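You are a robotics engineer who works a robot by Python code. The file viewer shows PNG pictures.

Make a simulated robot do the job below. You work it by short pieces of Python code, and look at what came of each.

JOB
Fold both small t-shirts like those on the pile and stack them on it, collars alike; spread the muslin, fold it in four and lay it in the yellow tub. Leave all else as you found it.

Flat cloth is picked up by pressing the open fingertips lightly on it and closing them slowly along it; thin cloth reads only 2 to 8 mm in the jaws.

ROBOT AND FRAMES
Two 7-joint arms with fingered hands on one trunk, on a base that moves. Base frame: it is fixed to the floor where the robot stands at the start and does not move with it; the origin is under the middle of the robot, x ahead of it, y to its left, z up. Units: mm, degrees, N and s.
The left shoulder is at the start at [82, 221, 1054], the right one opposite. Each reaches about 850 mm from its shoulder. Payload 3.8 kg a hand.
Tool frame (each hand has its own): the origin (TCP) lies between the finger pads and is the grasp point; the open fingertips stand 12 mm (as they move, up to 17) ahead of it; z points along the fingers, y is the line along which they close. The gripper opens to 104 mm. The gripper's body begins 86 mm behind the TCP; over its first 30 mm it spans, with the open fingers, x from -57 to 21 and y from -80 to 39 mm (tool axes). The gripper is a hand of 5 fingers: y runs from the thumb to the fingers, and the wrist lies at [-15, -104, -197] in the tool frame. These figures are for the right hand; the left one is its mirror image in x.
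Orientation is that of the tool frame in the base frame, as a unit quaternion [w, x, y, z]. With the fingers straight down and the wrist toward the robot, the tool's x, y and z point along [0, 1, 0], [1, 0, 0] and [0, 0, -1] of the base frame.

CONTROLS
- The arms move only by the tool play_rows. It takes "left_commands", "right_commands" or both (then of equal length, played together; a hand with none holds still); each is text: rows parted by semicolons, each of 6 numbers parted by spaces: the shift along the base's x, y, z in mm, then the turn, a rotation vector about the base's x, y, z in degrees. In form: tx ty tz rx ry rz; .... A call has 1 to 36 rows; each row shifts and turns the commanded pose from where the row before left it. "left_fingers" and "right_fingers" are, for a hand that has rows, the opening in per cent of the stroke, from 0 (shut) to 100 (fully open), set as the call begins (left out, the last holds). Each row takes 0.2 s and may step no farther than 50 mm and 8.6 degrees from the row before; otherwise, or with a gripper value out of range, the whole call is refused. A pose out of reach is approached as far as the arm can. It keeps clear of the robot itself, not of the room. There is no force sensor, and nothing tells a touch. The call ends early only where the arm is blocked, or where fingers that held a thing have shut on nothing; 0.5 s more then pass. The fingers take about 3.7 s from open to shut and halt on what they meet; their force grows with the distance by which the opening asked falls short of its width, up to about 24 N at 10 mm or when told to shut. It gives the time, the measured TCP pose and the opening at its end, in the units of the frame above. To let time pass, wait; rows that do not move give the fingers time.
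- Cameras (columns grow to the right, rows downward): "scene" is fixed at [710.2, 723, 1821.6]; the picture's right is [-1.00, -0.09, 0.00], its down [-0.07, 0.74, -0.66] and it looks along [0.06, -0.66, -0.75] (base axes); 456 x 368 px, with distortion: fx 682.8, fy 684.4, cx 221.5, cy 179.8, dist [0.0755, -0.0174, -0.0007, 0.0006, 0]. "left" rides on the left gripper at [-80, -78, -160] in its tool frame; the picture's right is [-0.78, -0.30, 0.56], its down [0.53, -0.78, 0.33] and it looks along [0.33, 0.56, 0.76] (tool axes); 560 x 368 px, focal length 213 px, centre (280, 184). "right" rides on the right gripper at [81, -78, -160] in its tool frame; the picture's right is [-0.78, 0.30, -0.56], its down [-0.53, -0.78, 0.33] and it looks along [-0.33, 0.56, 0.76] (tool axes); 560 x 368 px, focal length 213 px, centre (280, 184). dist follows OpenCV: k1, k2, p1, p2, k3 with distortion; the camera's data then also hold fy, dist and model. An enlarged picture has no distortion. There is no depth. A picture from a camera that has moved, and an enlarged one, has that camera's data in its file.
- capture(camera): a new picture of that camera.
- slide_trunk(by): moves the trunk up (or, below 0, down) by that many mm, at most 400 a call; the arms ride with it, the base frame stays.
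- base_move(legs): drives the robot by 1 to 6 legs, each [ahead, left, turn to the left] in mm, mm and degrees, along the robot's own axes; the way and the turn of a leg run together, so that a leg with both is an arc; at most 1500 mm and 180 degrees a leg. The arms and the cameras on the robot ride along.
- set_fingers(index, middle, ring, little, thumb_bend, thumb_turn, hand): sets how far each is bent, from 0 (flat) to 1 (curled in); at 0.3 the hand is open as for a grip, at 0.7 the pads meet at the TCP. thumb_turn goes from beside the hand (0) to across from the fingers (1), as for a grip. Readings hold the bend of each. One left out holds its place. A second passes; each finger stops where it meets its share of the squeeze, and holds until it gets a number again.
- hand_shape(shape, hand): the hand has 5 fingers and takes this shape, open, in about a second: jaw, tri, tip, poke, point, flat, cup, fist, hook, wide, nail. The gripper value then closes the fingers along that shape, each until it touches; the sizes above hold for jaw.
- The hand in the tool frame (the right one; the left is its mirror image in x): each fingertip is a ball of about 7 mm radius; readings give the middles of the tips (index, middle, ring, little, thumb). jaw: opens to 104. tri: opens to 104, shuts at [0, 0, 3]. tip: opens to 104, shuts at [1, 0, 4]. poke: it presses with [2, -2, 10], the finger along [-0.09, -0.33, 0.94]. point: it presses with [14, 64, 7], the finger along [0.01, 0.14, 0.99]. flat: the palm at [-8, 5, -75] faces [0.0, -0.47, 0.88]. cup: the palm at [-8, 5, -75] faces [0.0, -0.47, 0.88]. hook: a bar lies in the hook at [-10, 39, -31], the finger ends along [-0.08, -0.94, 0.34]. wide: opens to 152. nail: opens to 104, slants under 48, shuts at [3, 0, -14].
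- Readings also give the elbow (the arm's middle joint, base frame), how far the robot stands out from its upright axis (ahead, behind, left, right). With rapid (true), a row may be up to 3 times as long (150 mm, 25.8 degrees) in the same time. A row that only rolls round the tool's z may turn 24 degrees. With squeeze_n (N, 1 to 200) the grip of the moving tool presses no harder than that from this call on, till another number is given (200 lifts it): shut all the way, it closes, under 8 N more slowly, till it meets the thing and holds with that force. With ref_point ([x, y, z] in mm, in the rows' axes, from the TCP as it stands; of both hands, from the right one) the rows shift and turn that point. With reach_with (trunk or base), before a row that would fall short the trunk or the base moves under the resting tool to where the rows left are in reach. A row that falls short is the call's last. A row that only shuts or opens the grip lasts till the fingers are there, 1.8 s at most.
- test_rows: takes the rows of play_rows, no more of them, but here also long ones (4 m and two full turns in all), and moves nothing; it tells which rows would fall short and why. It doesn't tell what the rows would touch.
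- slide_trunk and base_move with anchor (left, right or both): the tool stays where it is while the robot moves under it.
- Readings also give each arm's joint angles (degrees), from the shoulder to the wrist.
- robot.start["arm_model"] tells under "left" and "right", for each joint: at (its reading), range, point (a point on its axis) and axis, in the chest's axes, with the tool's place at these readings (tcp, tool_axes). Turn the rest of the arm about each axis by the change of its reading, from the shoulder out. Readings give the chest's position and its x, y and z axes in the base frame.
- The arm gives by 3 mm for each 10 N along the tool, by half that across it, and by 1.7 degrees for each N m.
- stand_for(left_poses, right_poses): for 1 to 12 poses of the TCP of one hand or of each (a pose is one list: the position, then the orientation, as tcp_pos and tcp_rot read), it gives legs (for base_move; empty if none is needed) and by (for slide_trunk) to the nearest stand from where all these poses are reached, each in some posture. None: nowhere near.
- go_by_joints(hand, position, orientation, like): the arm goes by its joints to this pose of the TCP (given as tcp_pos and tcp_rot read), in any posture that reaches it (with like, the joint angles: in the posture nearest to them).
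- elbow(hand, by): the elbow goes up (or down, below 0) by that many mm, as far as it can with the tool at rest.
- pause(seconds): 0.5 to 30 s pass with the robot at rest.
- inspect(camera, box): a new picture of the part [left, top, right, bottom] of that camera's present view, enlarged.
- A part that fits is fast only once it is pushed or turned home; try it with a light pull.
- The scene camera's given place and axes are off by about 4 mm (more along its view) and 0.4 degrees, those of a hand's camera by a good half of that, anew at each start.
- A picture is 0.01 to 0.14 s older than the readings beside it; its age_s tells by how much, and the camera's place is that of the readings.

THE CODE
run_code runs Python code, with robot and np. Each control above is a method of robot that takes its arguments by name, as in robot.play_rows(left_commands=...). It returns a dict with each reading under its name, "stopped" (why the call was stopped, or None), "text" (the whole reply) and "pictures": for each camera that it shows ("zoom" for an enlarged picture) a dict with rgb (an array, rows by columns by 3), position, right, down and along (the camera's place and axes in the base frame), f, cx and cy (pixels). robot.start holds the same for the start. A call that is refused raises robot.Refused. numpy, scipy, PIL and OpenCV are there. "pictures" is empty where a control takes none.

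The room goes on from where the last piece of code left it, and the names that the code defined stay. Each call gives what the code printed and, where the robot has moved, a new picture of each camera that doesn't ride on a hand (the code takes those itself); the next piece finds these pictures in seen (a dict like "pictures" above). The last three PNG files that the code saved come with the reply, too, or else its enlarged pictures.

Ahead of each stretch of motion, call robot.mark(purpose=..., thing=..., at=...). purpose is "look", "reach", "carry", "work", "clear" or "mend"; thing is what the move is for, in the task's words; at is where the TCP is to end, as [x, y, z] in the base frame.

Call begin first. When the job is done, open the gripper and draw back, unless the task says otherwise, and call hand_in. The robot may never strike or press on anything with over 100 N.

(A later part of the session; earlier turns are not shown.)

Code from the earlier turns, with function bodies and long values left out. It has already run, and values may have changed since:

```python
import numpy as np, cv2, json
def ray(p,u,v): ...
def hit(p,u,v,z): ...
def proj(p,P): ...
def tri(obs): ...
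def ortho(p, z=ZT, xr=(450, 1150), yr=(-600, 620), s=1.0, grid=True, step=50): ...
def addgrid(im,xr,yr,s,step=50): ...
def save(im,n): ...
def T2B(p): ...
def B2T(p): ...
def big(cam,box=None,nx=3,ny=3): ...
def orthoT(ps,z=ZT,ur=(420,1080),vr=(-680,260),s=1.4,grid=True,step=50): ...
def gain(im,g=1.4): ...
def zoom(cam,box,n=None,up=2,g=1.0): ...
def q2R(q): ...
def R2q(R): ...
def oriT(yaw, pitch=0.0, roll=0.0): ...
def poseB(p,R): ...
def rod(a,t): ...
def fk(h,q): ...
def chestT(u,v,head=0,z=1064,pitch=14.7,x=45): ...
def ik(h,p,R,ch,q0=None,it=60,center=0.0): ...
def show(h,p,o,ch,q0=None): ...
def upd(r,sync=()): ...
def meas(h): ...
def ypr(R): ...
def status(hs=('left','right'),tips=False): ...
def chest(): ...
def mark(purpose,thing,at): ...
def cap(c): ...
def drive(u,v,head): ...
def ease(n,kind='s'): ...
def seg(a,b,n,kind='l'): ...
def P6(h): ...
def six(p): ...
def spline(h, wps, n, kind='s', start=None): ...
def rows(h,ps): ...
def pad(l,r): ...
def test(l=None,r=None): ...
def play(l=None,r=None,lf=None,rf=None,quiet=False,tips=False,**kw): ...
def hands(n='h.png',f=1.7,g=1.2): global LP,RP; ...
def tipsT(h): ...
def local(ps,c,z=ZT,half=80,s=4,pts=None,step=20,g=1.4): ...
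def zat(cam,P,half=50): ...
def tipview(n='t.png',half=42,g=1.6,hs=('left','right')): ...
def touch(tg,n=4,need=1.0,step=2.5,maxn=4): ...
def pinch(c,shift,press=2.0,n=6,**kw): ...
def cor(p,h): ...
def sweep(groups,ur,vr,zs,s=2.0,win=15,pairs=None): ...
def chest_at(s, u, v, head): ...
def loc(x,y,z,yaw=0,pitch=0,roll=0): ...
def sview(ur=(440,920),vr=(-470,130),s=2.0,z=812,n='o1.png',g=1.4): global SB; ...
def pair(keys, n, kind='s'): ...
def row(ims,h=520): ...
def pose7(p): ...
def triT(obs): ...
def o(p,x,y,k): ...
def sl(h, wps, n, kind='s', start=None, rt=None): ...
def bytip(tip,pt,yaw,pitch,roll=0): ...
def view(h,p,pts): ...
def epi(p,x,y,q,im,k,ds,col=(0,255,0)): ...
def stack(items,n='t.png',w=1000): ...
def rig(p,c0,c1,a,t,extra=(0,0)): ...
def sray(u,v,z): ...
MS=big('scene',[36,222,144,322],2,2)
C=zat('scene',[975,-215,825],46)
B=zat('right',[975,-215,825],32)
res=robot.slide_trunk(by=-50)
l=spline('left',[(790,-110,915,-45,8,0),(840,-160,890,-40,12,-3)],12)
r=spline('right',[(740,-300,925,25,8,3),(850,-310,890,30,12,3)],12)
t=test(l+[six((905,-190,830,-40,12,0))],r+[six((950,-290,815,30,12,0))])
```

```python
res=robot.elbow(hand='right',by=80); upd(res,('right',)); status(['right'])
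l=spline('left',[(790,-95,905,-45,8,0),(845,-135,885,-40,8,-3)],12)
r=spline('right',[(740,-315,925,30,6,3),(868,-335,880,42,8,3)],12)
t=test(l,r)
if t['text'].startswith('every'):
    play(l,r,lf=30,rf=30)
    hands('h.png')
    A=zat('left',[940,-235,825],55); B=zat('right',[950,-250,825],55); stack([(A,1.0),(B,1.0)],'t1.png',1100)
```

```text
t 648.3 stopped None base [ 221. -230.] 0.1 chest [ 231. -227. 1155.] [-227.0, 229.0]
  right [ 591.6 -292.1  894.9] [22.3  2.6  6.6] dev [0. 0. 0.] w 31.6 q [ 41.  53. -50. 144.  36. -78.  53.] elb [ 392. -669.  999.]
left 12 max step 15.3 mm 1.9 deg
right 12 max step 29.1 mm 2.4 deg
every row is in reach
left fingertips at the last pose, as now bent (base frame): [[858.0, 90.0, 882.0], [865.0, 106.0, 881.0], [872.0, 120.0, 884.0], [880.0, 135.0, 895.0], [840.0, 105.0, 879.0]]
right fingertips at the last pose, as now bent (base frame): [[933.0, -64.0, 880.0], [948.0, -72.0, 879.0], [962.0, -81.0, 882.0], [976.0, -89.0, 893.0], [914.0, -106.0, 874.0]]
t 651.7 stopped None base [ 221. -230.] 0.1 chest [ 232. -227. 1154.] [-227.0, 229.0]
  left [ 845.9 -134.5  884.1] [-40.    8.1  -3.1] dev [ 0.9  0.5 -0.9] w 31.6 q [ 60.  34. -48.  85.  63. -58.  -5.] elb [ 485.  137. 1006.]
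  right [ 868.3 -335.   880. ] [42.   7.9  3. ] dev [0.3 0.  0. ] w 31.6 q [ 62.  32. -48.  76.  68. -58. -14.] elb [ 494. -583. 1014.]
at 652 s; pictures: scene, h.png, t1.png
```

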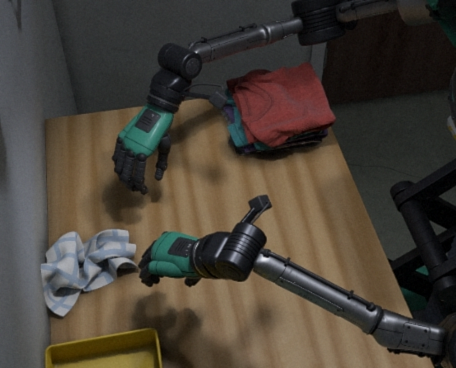

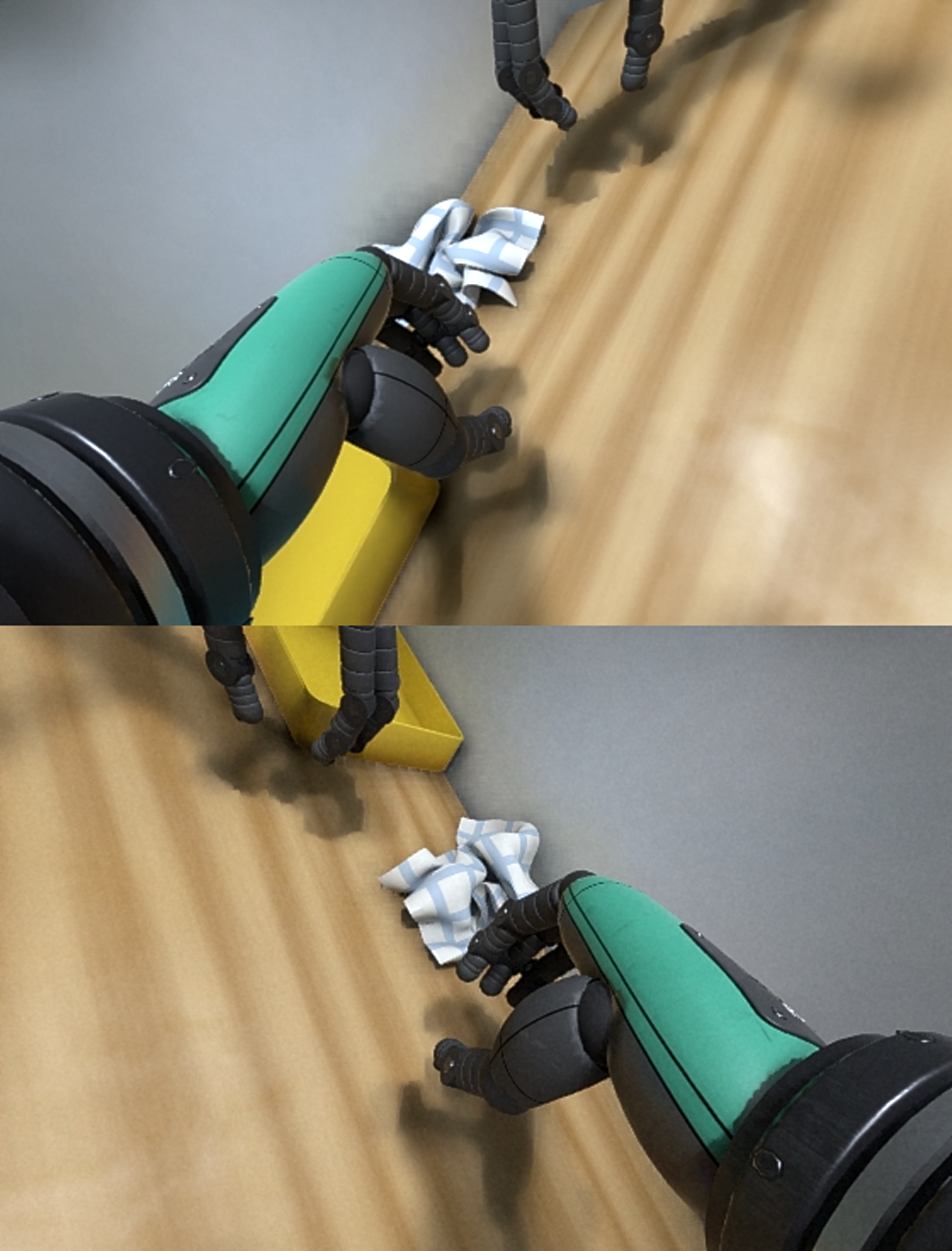

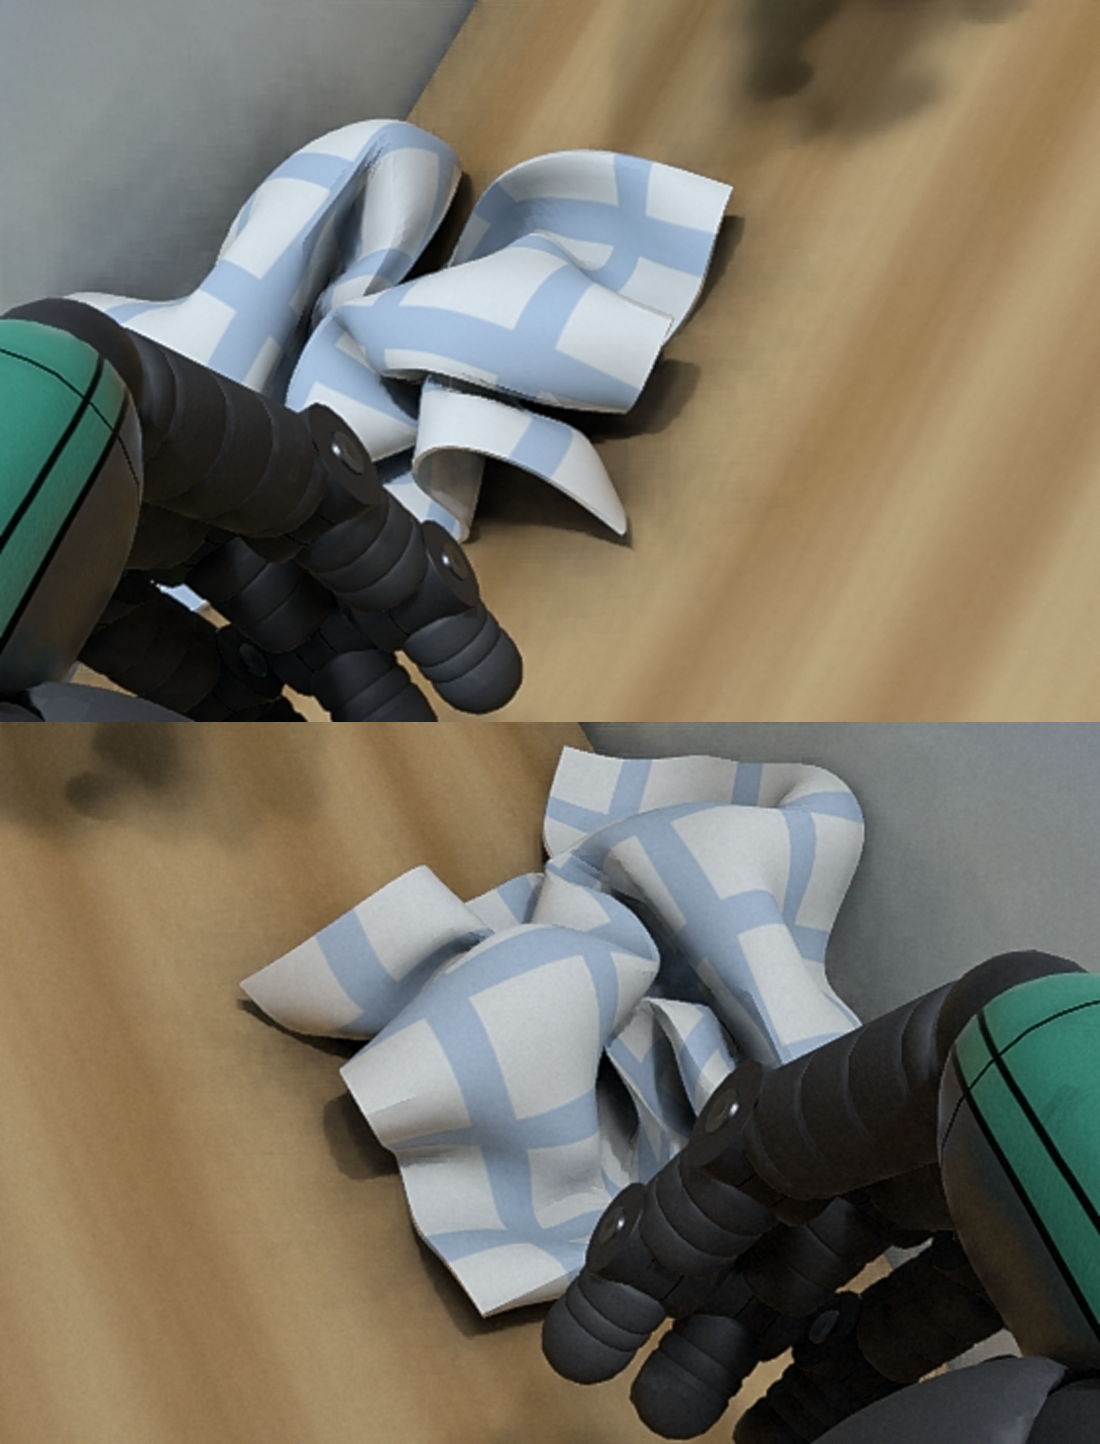

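```python
sA=1100/560; sC=1300/456
print('B tip',triT([o(A,624,533,sA),o(B,241,987-722,sA),o(C,1177,601,sC)]))
print('B tip 2',triT([o(A,624,533,sA),o(B,241,987-722,sA)]))
print('stripe1 near on left edge',triT([o(A,550,474,sA),o(B,316,935-722,sA)]), triT([o(A,550,474,sA),o(C,1092,535,sC)]))
print('stripe1 far on left edge',triT([o(A,510,456,sA),o(B,341,915-722,sA)]), triT([o(A,510,456,sA),o(C,1058,522,sC)]))
print('arc top',triT([o(A,416,458,sA),o(B,422,866-722,sA)]))
print('fold C',triT([o(A,732,187,sA),o(B,484,1316-722,sA)]))
print('lobe',triT([o(A,628,410,sA),o(B,342,1072-722,sA)]))
A2=zat('left',[912,-200,820],22); B2=zat('right',[912,-200,820],22); stack([(A2,1.1),(B2,1.1)],'t1.png',900)
save(np.hstack([local([LP,A],[920,-220],812,half=70,s=4.5,g=1.0),local([RP,B],[920,-220],812,half=70,s=4.5,g=1.0)]),'o1.png')
```

```text
B tip (array([ 902. , -203.9,  809.1]), [7.4, 4.1, 5.1])
B tip 2 (array([ 904.5, -205.5,  809.3]), [5.3, 5.3])
stripe1 near on left edge (array([ 913.3, -206.7,  828.6]), [5.4, 5.4]) (array([ 910.3, -200.3,  836. ]), [4.3, 4.3])
stripe1 far on left edge (array([ 918. , -205.7,  835. ]), [6.7, 6.7]) (array([ 915. , -198.6,  843.7]), [4.6, 4.6])
arc top (array([ 938.8, -198.2,  839.9]), [5.9, 5.9])
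fold C (array([ 918.6, -290.9,  816.4]), [5.1, 5.1])
lobe (array([ 914.9, -231.3,  814.8]), [5.6, 5.6])
at 652 s; pictures: t1.png, o1.png
```

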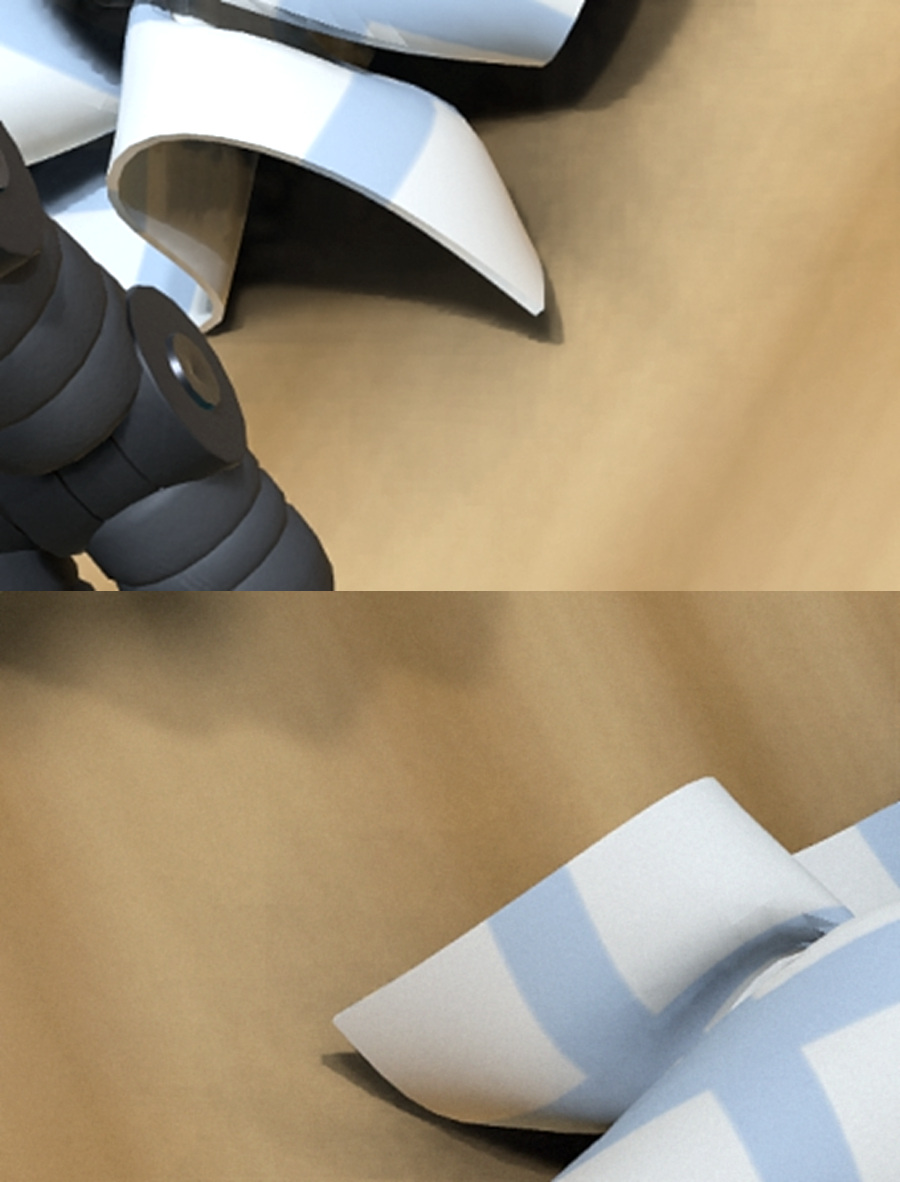

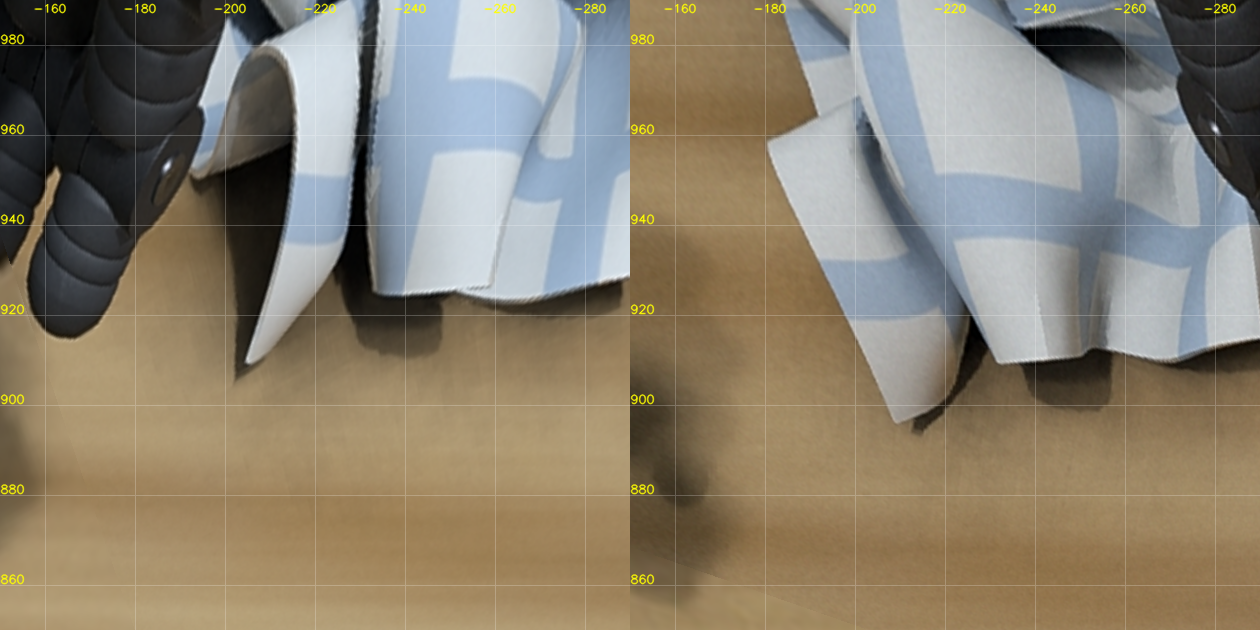

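```python
def tipsAt(h,p,y):
    s=-1 if h=='left' else 1
    T=np.array([[6*s,y,4],[-11*s,y,4],[-28*s,y,0],[-43*s,y+3,-13],[0,-y,3.]])
    return (np.array(p[:3])+T@oriT(*p[3:]).T).round()
g=six((907,-208,811,72,-8,-28)); print(tipsAt('right',g,19))
zdir=oriT(72,-8,-28)[:,2]; print(zdir)
pre=g.copy(); pre[:3]-=32*zdir
r=spline('right',[(872,-270,880,58,0,-12),pre],10)
l=spline('left',[(790,-90,905,-45,8,0),(740,-50,930,-50,10,0)],10)
t=test(l,r+[g])
if t['text'].startswith('every'):
    mark('reach','muslin: free near corner',g[:3])
    play(l,r,rf=22)
    B=zat('right',[912,-208,812],40); A=zat('left',[912,-208,820],30)
    im=cv2.resize(gain(B['rgb'],1.1),(1120,736),interpolation=cv2.INTER_CUBIC)
    for P in tipsAt('right',g,19):
        uv,_=proj(B,T2B(P)); cv2.circle(im,tuple((uv*2).astype(int)),6,(255,0,0),2)
    save(im,'t1.png'); stack([(A,1.1)],'t2.png',1000)
    save(local([cap('right'),B],[910,-210],806,half=60,s=5,g=1.0,pts=tipsAt('right',g,19)),'o1.png')
```

```text
[[ 909. -190.  802.]
 [ 924. -193.  810.]
 [ 937. -196.  821.]
 [ 945. -193.  839.]
 [ 902. -227.  811.]]
[ 0.40852119 -0.26194295 -0.87435481]
left 11 max step 17.6 mm 1.3 deg
right 11 max step 32.0 mm 5.7 deg
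every row is in reach
left fingertips at the last pose, as now bent (base frame): [[742.0, 135.0, 929.0], [752.0, 150.0, 929.0], [760.0, 163.0, 933.0], [769.0, 176.0, 945.0], [708.0, 166.0, 922.0]]
right fingertips at the last pose, as now bent (base frame): [[927.0, 68.0, 802.0], [942.0, 70.0, 810.0], [955.0, 71.0, 821.0], [963.0, 75.0, 838.0], [930.0, 23.0, 812.0]]
t 654.2 stopped None base [ 221. -230.] 0.1 chest [ 232. -227. 1155.] [-227.0, 229.0]
  left [739.9 -49.9 928.4] [-50.1   9.7   0. ] dev [-0.1  0.1 -1.6] w 31.6 q [ 48.  60. -38. 111.  81. -57. -14.] elb [ 392.  239. 1042.]
  right [ 893.7 -200.   839.4] [ 72.   -8.1 -27.6] dev [-0.2 -0.4  0.4] w 21.3 q [ 73.   8. -66.  58.  52. -55. -37.] elb [ 541. -460. 1036.]
at 654 s; pictures: scene, t1.png, t2.png, o1.png
```

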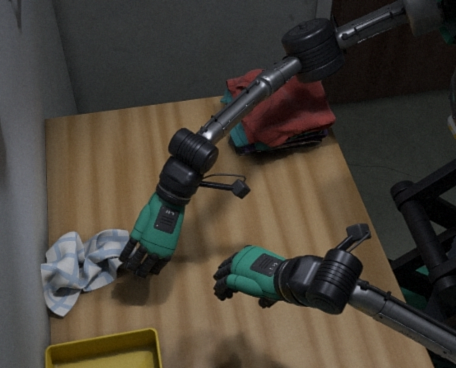

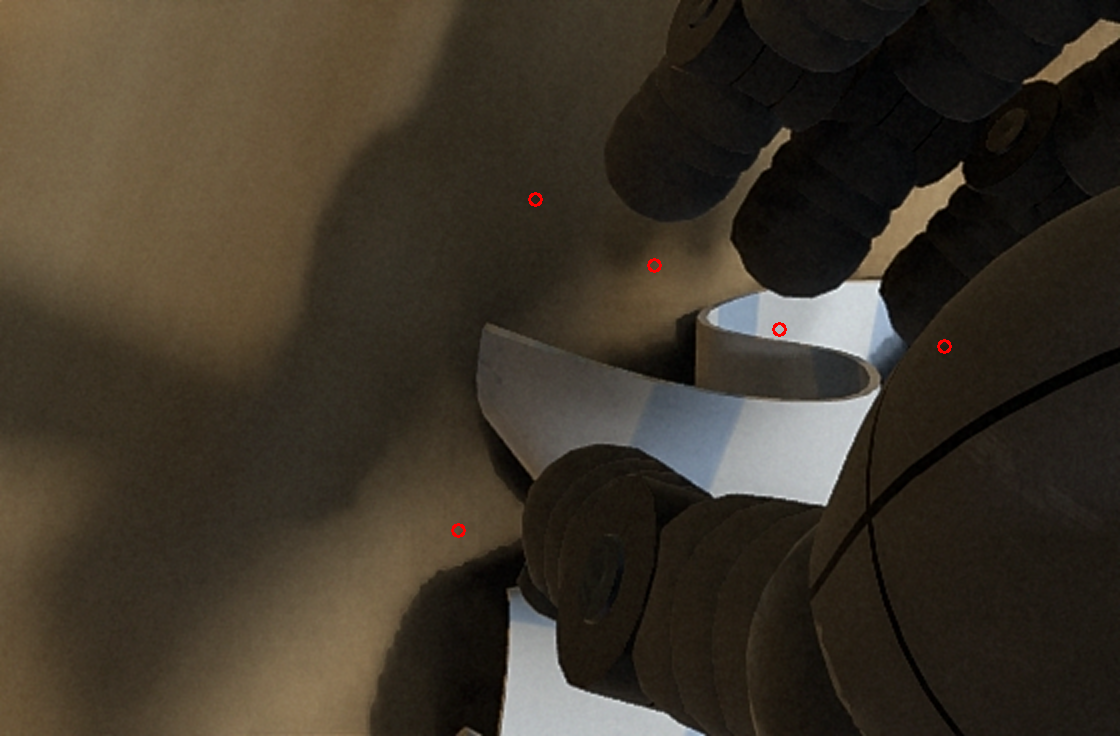

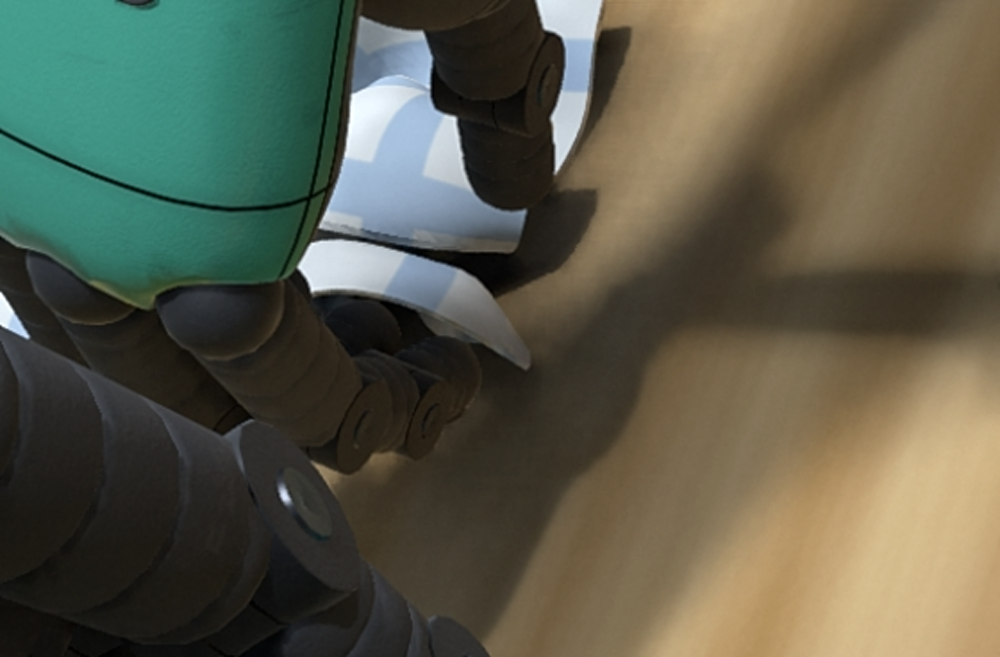

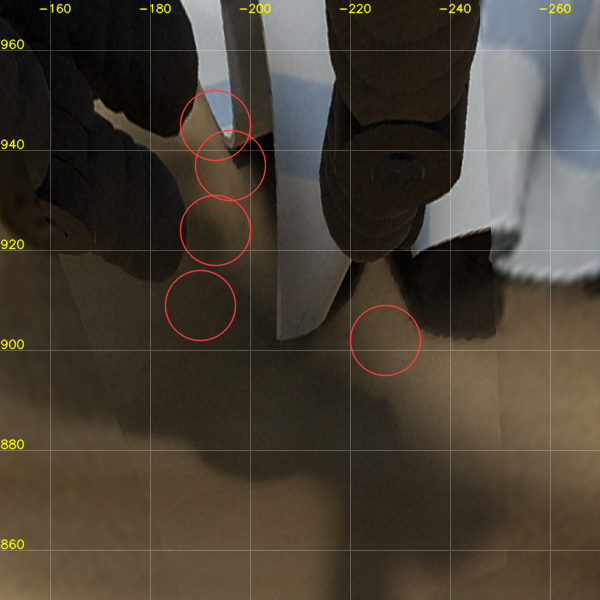

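```python
g=six((908,-207,814,72,-8,-28))
play(None,seg(P6('right'),g,5,'s'),quiet=True)
g2=g.copy(); g2[:3]+=[7,0,0]
play(None,seg(g,g2,4)+[g2]*3,rf=0,tips=True,squeeze_n=20)
B=zat('right',[915,-208,812],40); A=zat('left',[915,-208,820],30); stack([(B,1.2),(A,1.1)],'t1.png',900)
```

```text
t 657.5 stopped None base [ 221. -230.] 0.1 chest [ 232. -227. 1155.] [-227.0, 229.0]
  right [ 915.6 -207.1  814. ] [ 72.   -8.  -27.8] dev [ 0.6 -0.1  0. ] w 0.0 q [ 73.   3. -65.  46.  54. -50. -45.] elb [ 541. -437. 1037.]
    tips [[5.9, 1.0, 3.5], [-12.9, 3.0, 5.4], [-28.0, 0.0, 0.2], [-42.4, 2.3, -12.2], [-1.8, -3.1, 3.3]] [0.7, 0.71, 0.72, 0.72, 0.7, 1.0]
at 660 s; pictures: scene, t1.png
```

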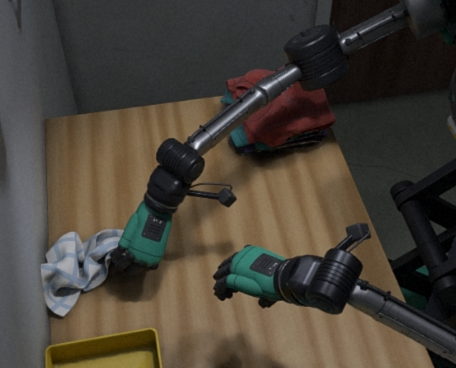

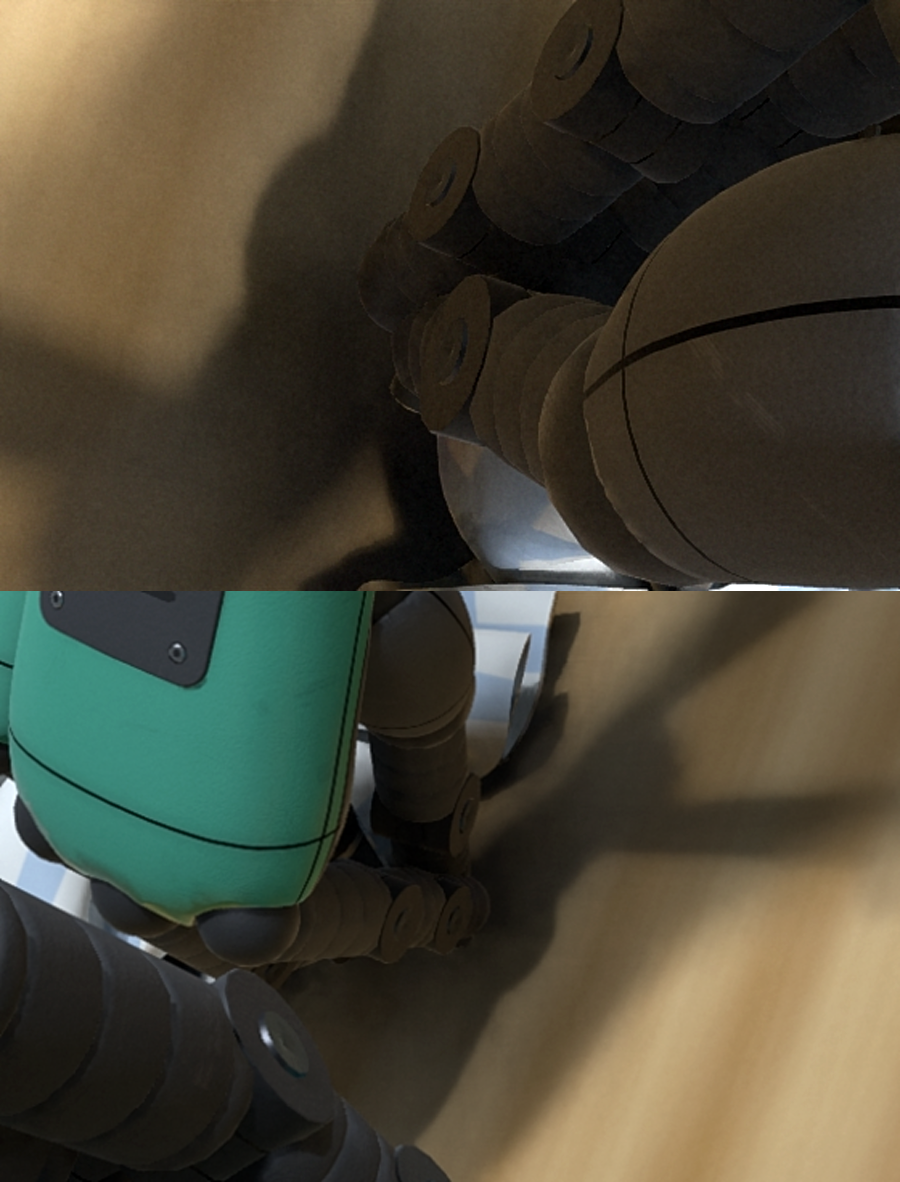

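```python
rr=spline('right',[(903,-210,850,70,-8,-26),(860,-225,960,58,-2,-14),(790,-260,1100,45,6,0),(760,-280,1185,40,10,0)],24)
t=test(None,rr)
if t['text'].startswith('every'):
    mark('work','muslin: lift it by a corner to spread it',rr[-1][:3])
    play(None,rr[:8],tips=True)
    p=meas('right')[0]; B=zat('right',p+[0,0,-15],55); A=zat('left',p+[10,0,-35],45); stack([(B,1.2),(A,1.1)],'t1.png',900)
```

```text
right 24 max step 21.4 mm 3.5 deg
every row is in reach
right fingertips at the last pose, as now bent (base frame): [[805.0, -56.0, 1182.0], [821.0, -66.0, 1181.0], [831.0, -78.0, 1185.0], [843.0, -86.0, 1197.0], [809.0, -64.0, 1183.0]]
t 663.1 stopped None base [ 221. -230.] 0.1 chest [ 232. -227. 1155.] [-227.0, 229.0]
  right [ 874.6 -219.5  928.3] [ 61.8  -4.1 -17.8] dev [0.9 0.2 0.7] w 0.0 q [ 78.  13. -60.  68.  56. -68. -22.] elb [ 548. -490. 1062.]
    tips [[6.0, 2.7, 4.4], [-12.9, 3.0, 5.4], [-28.0, 0.0, 0.2], [-42.4, 2.3, -12.2], [-2.3, -1.2, 1.4]] [0.7, 0.7, 0.72, 0.72, 0.7, 1.0]
at 663 s; pictures: scene, t1.png
```

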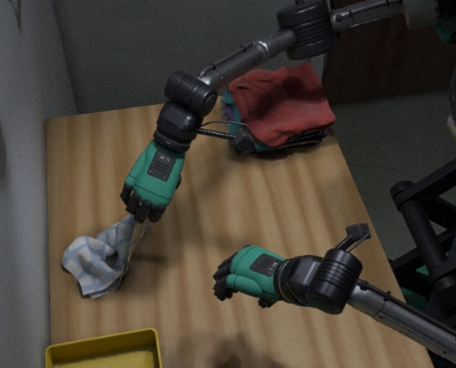

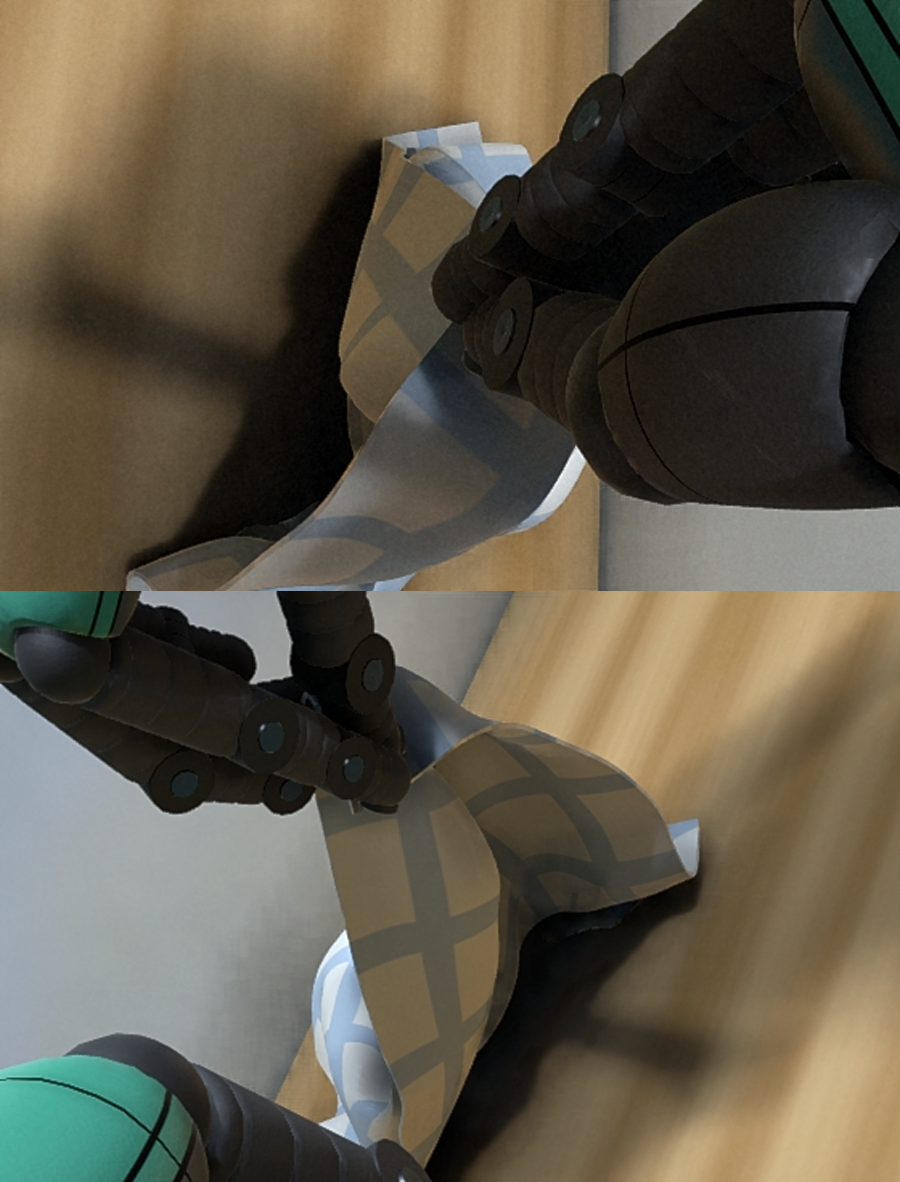

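```python
play(None,rr[8:],tips=True)
hands('h.png')
p=meas('right')[0]; C=zat('scene',p+[0,0,-190],90); A=zat('left',p+[0,0,-200],130); stack([(C,1.3),(A,1.1)],'t1.png',900)
```

```text
t 666.9 stopped None base [ 221. -230.] 0.1 chest [ 231. -227. 1155.] [-227.0, 229.0]
  right [ 760.6 -280.1 1185.5] [40.2 10.2 -0. ] dev [ 0.6 -0.1  0.5] w 0.0 q [ 88.  29. -40.  98.  70. -91.  16.] elb [ 535. -573. 1128.]
    tips [[6.0, 2.7, 4.4], [-12.9, 3.0, 5.4], [-28.0, 0.0, 0.2], [-42.4, 2.3, -12.2], [-2.3, -1.2, 1.4]] [0.7, 0.7, 0.72, 0.72, 0.7, 1.0]
at 669 s; pictures: scene, h.png, t1.png
```

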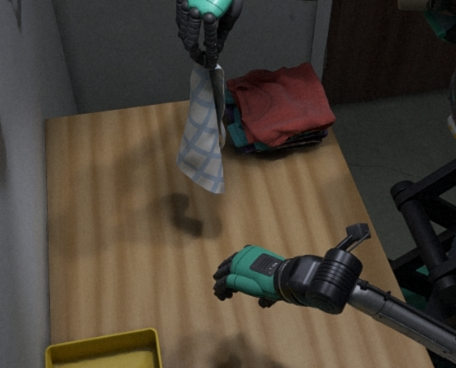

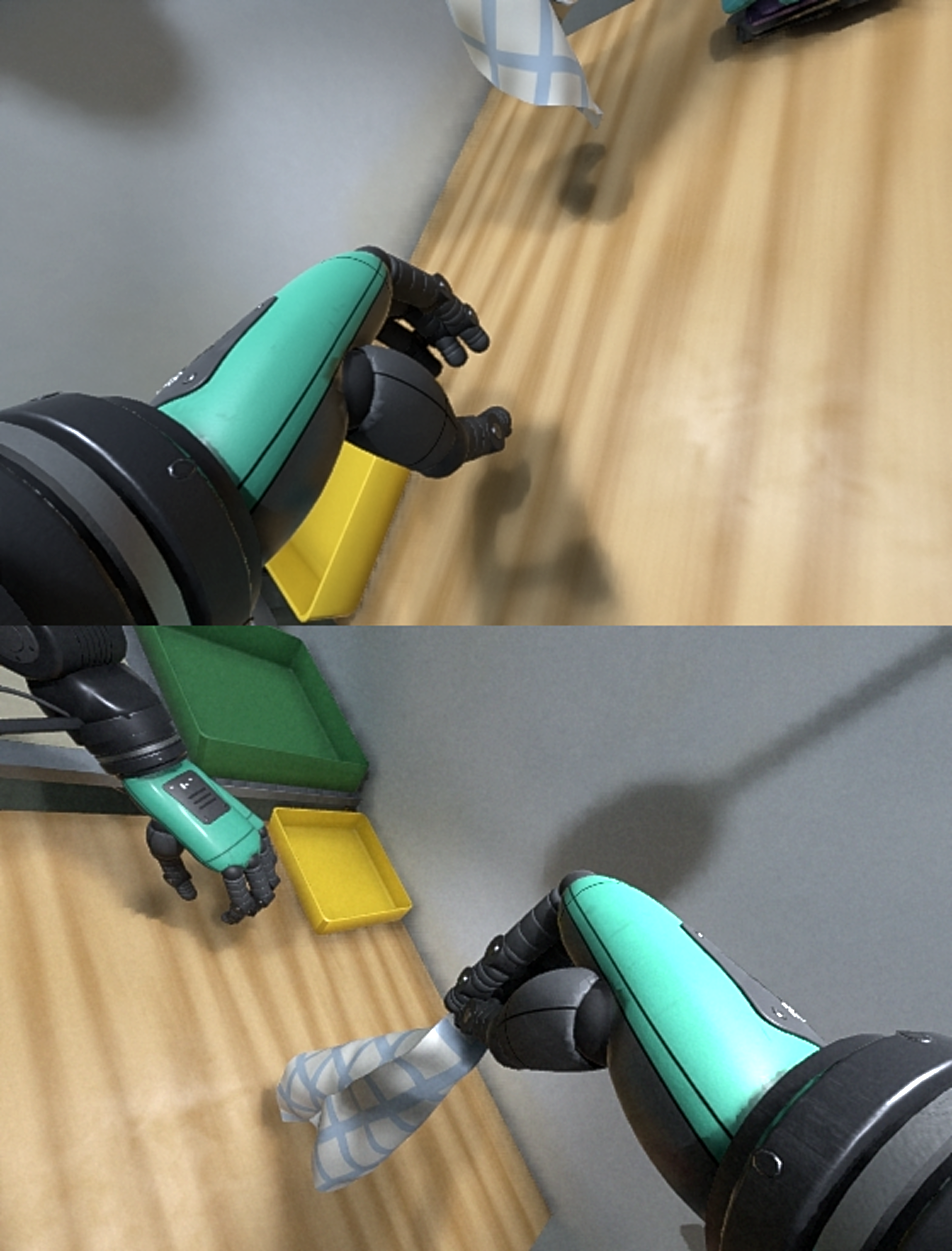

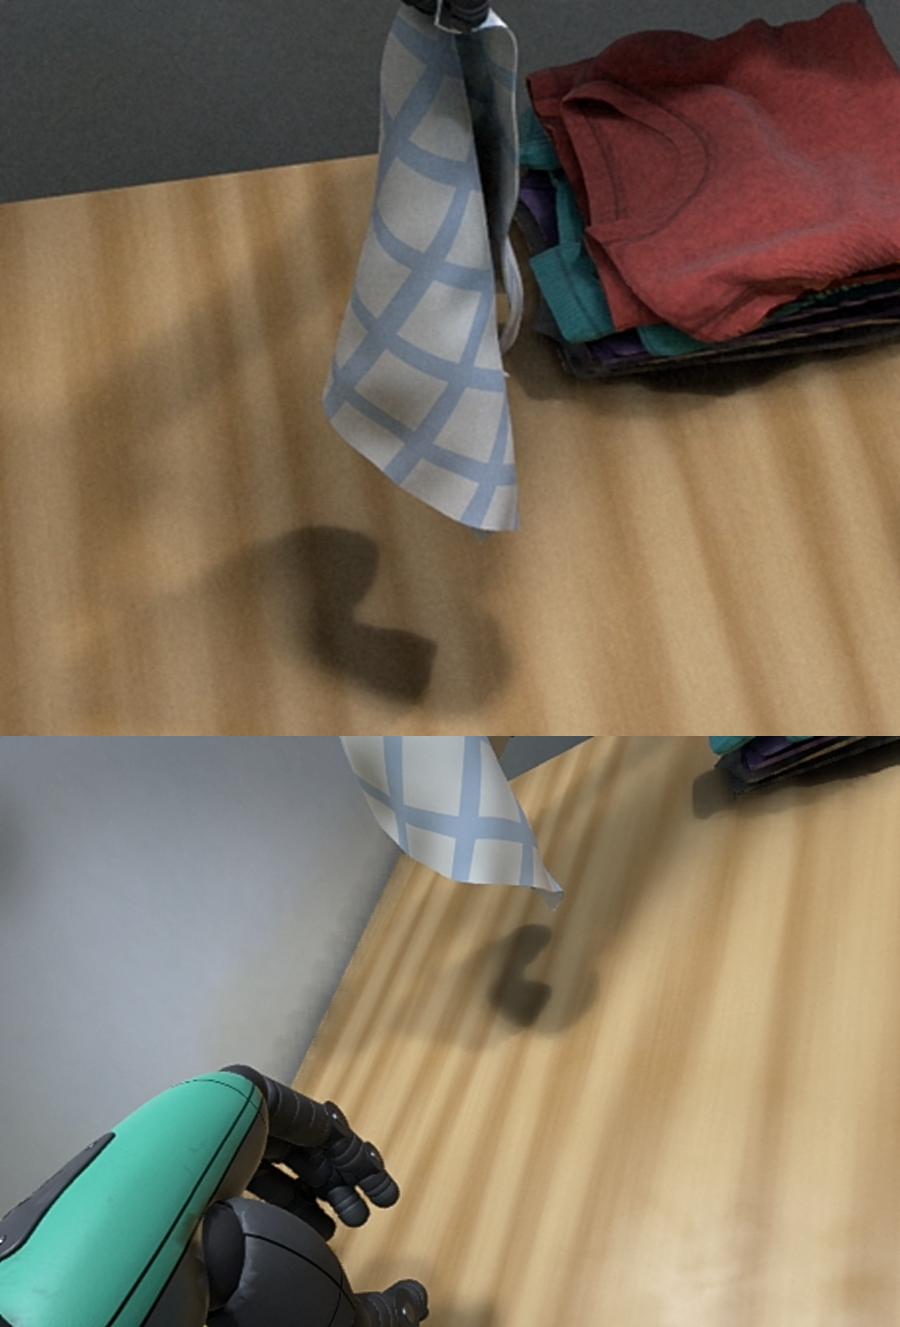

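```python
p=meas('right')[0]
B=zat('right',p+[0,20,-220],55); A=zat('left',p+[0,20,-260],45); C=zat('scene',p+[0,20,-190],48)
stack([(B,1.2),(A,1.1)],'t1.png',1000); stack([(C,1.4)],'t2.png',1000)
```

```text
at 669 s; pictures: t1.png, t2.png
```

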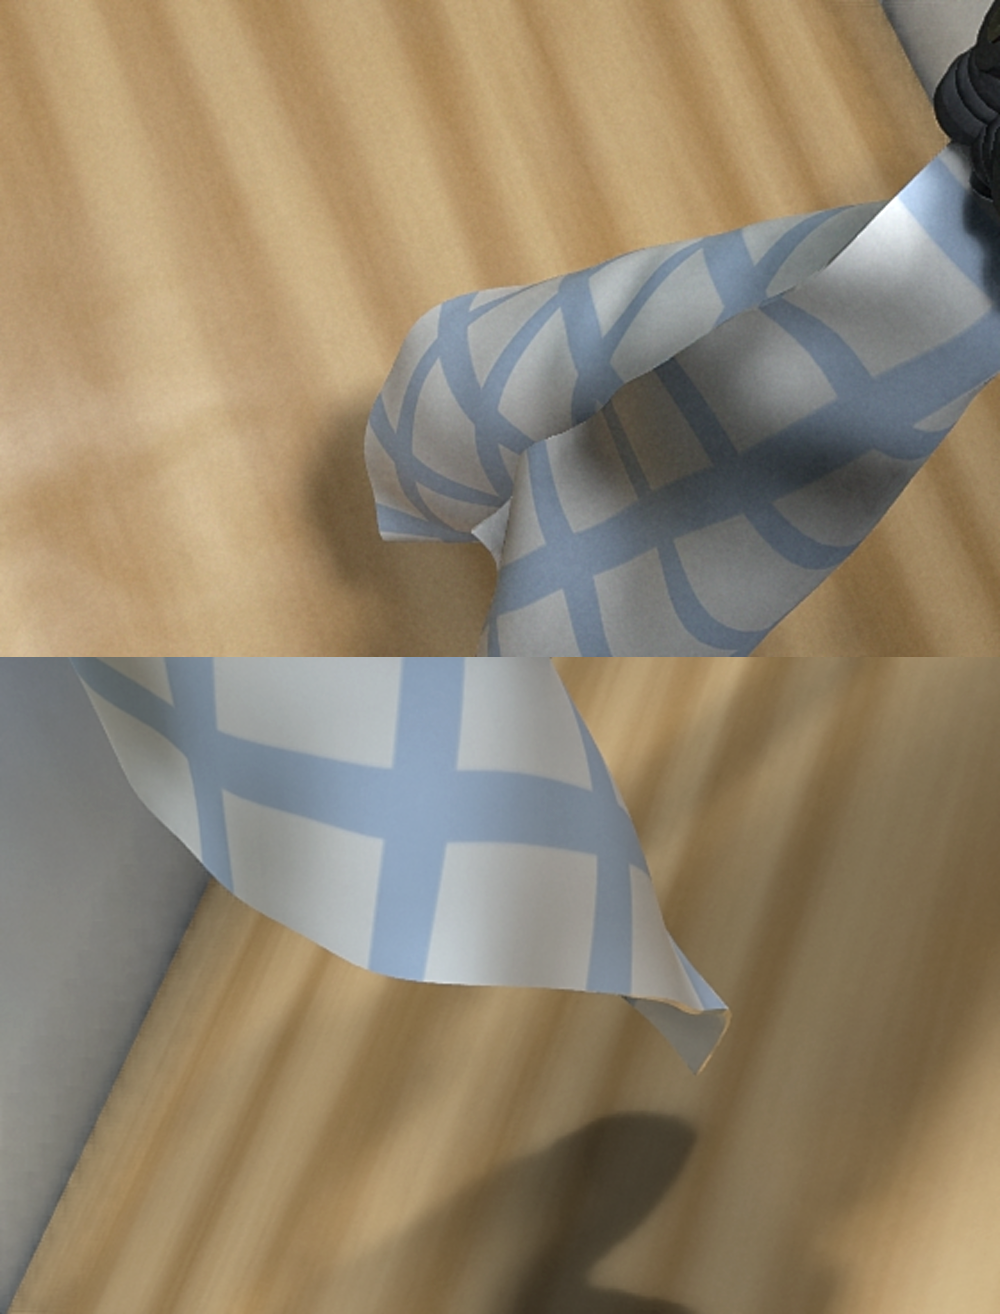

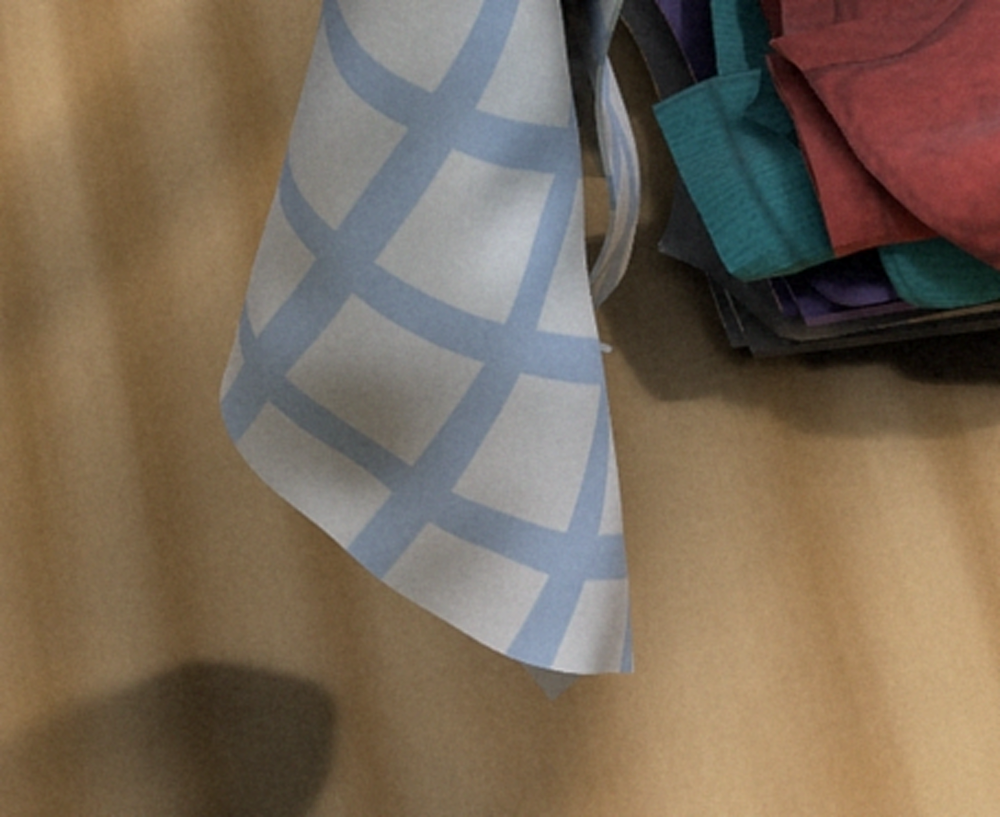

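```python
sA=1000/560; sC=1000/456
print('D',triT([o(A,697,416,sA),o(C,555,697,sC)]), triT([o(A,697,416,sA),o(B,383,540,sA)]))
print('D fold',triT([o(A,728,355,sA),o(C,632,672,sC),o(B,365,450,sA)]))
print('C',triT([o(B,472,530,sA),o(C,608,348,sC)]))
B1=zat('right',p+[0,-20,-150],75); C1=zat('scene',p+[0,0,-90],45); stack([(B1,1.2),(C1,1.5)],'t1.png',1000)
B2=robot.inspect(camera='right',box=[160,265,221,305])['pictures']['zoom']; stack([(B2,1.3)],'t2.png',1000)
```

```text
D (array([ 747.8, -280.9,  882.9]), [0.5, 0.5]) (array([ 746.1, -291.5,  875.7]), [6.4, 6.4])
D fold (array([ 734.3, -269. ,  901.9]), [2.2, 0.9, 2.8])
C (array([ 734.2, -299.8,  968.1]), [1.2, 1.2])
at 669 s; pictures: t1.png, t2.png
```

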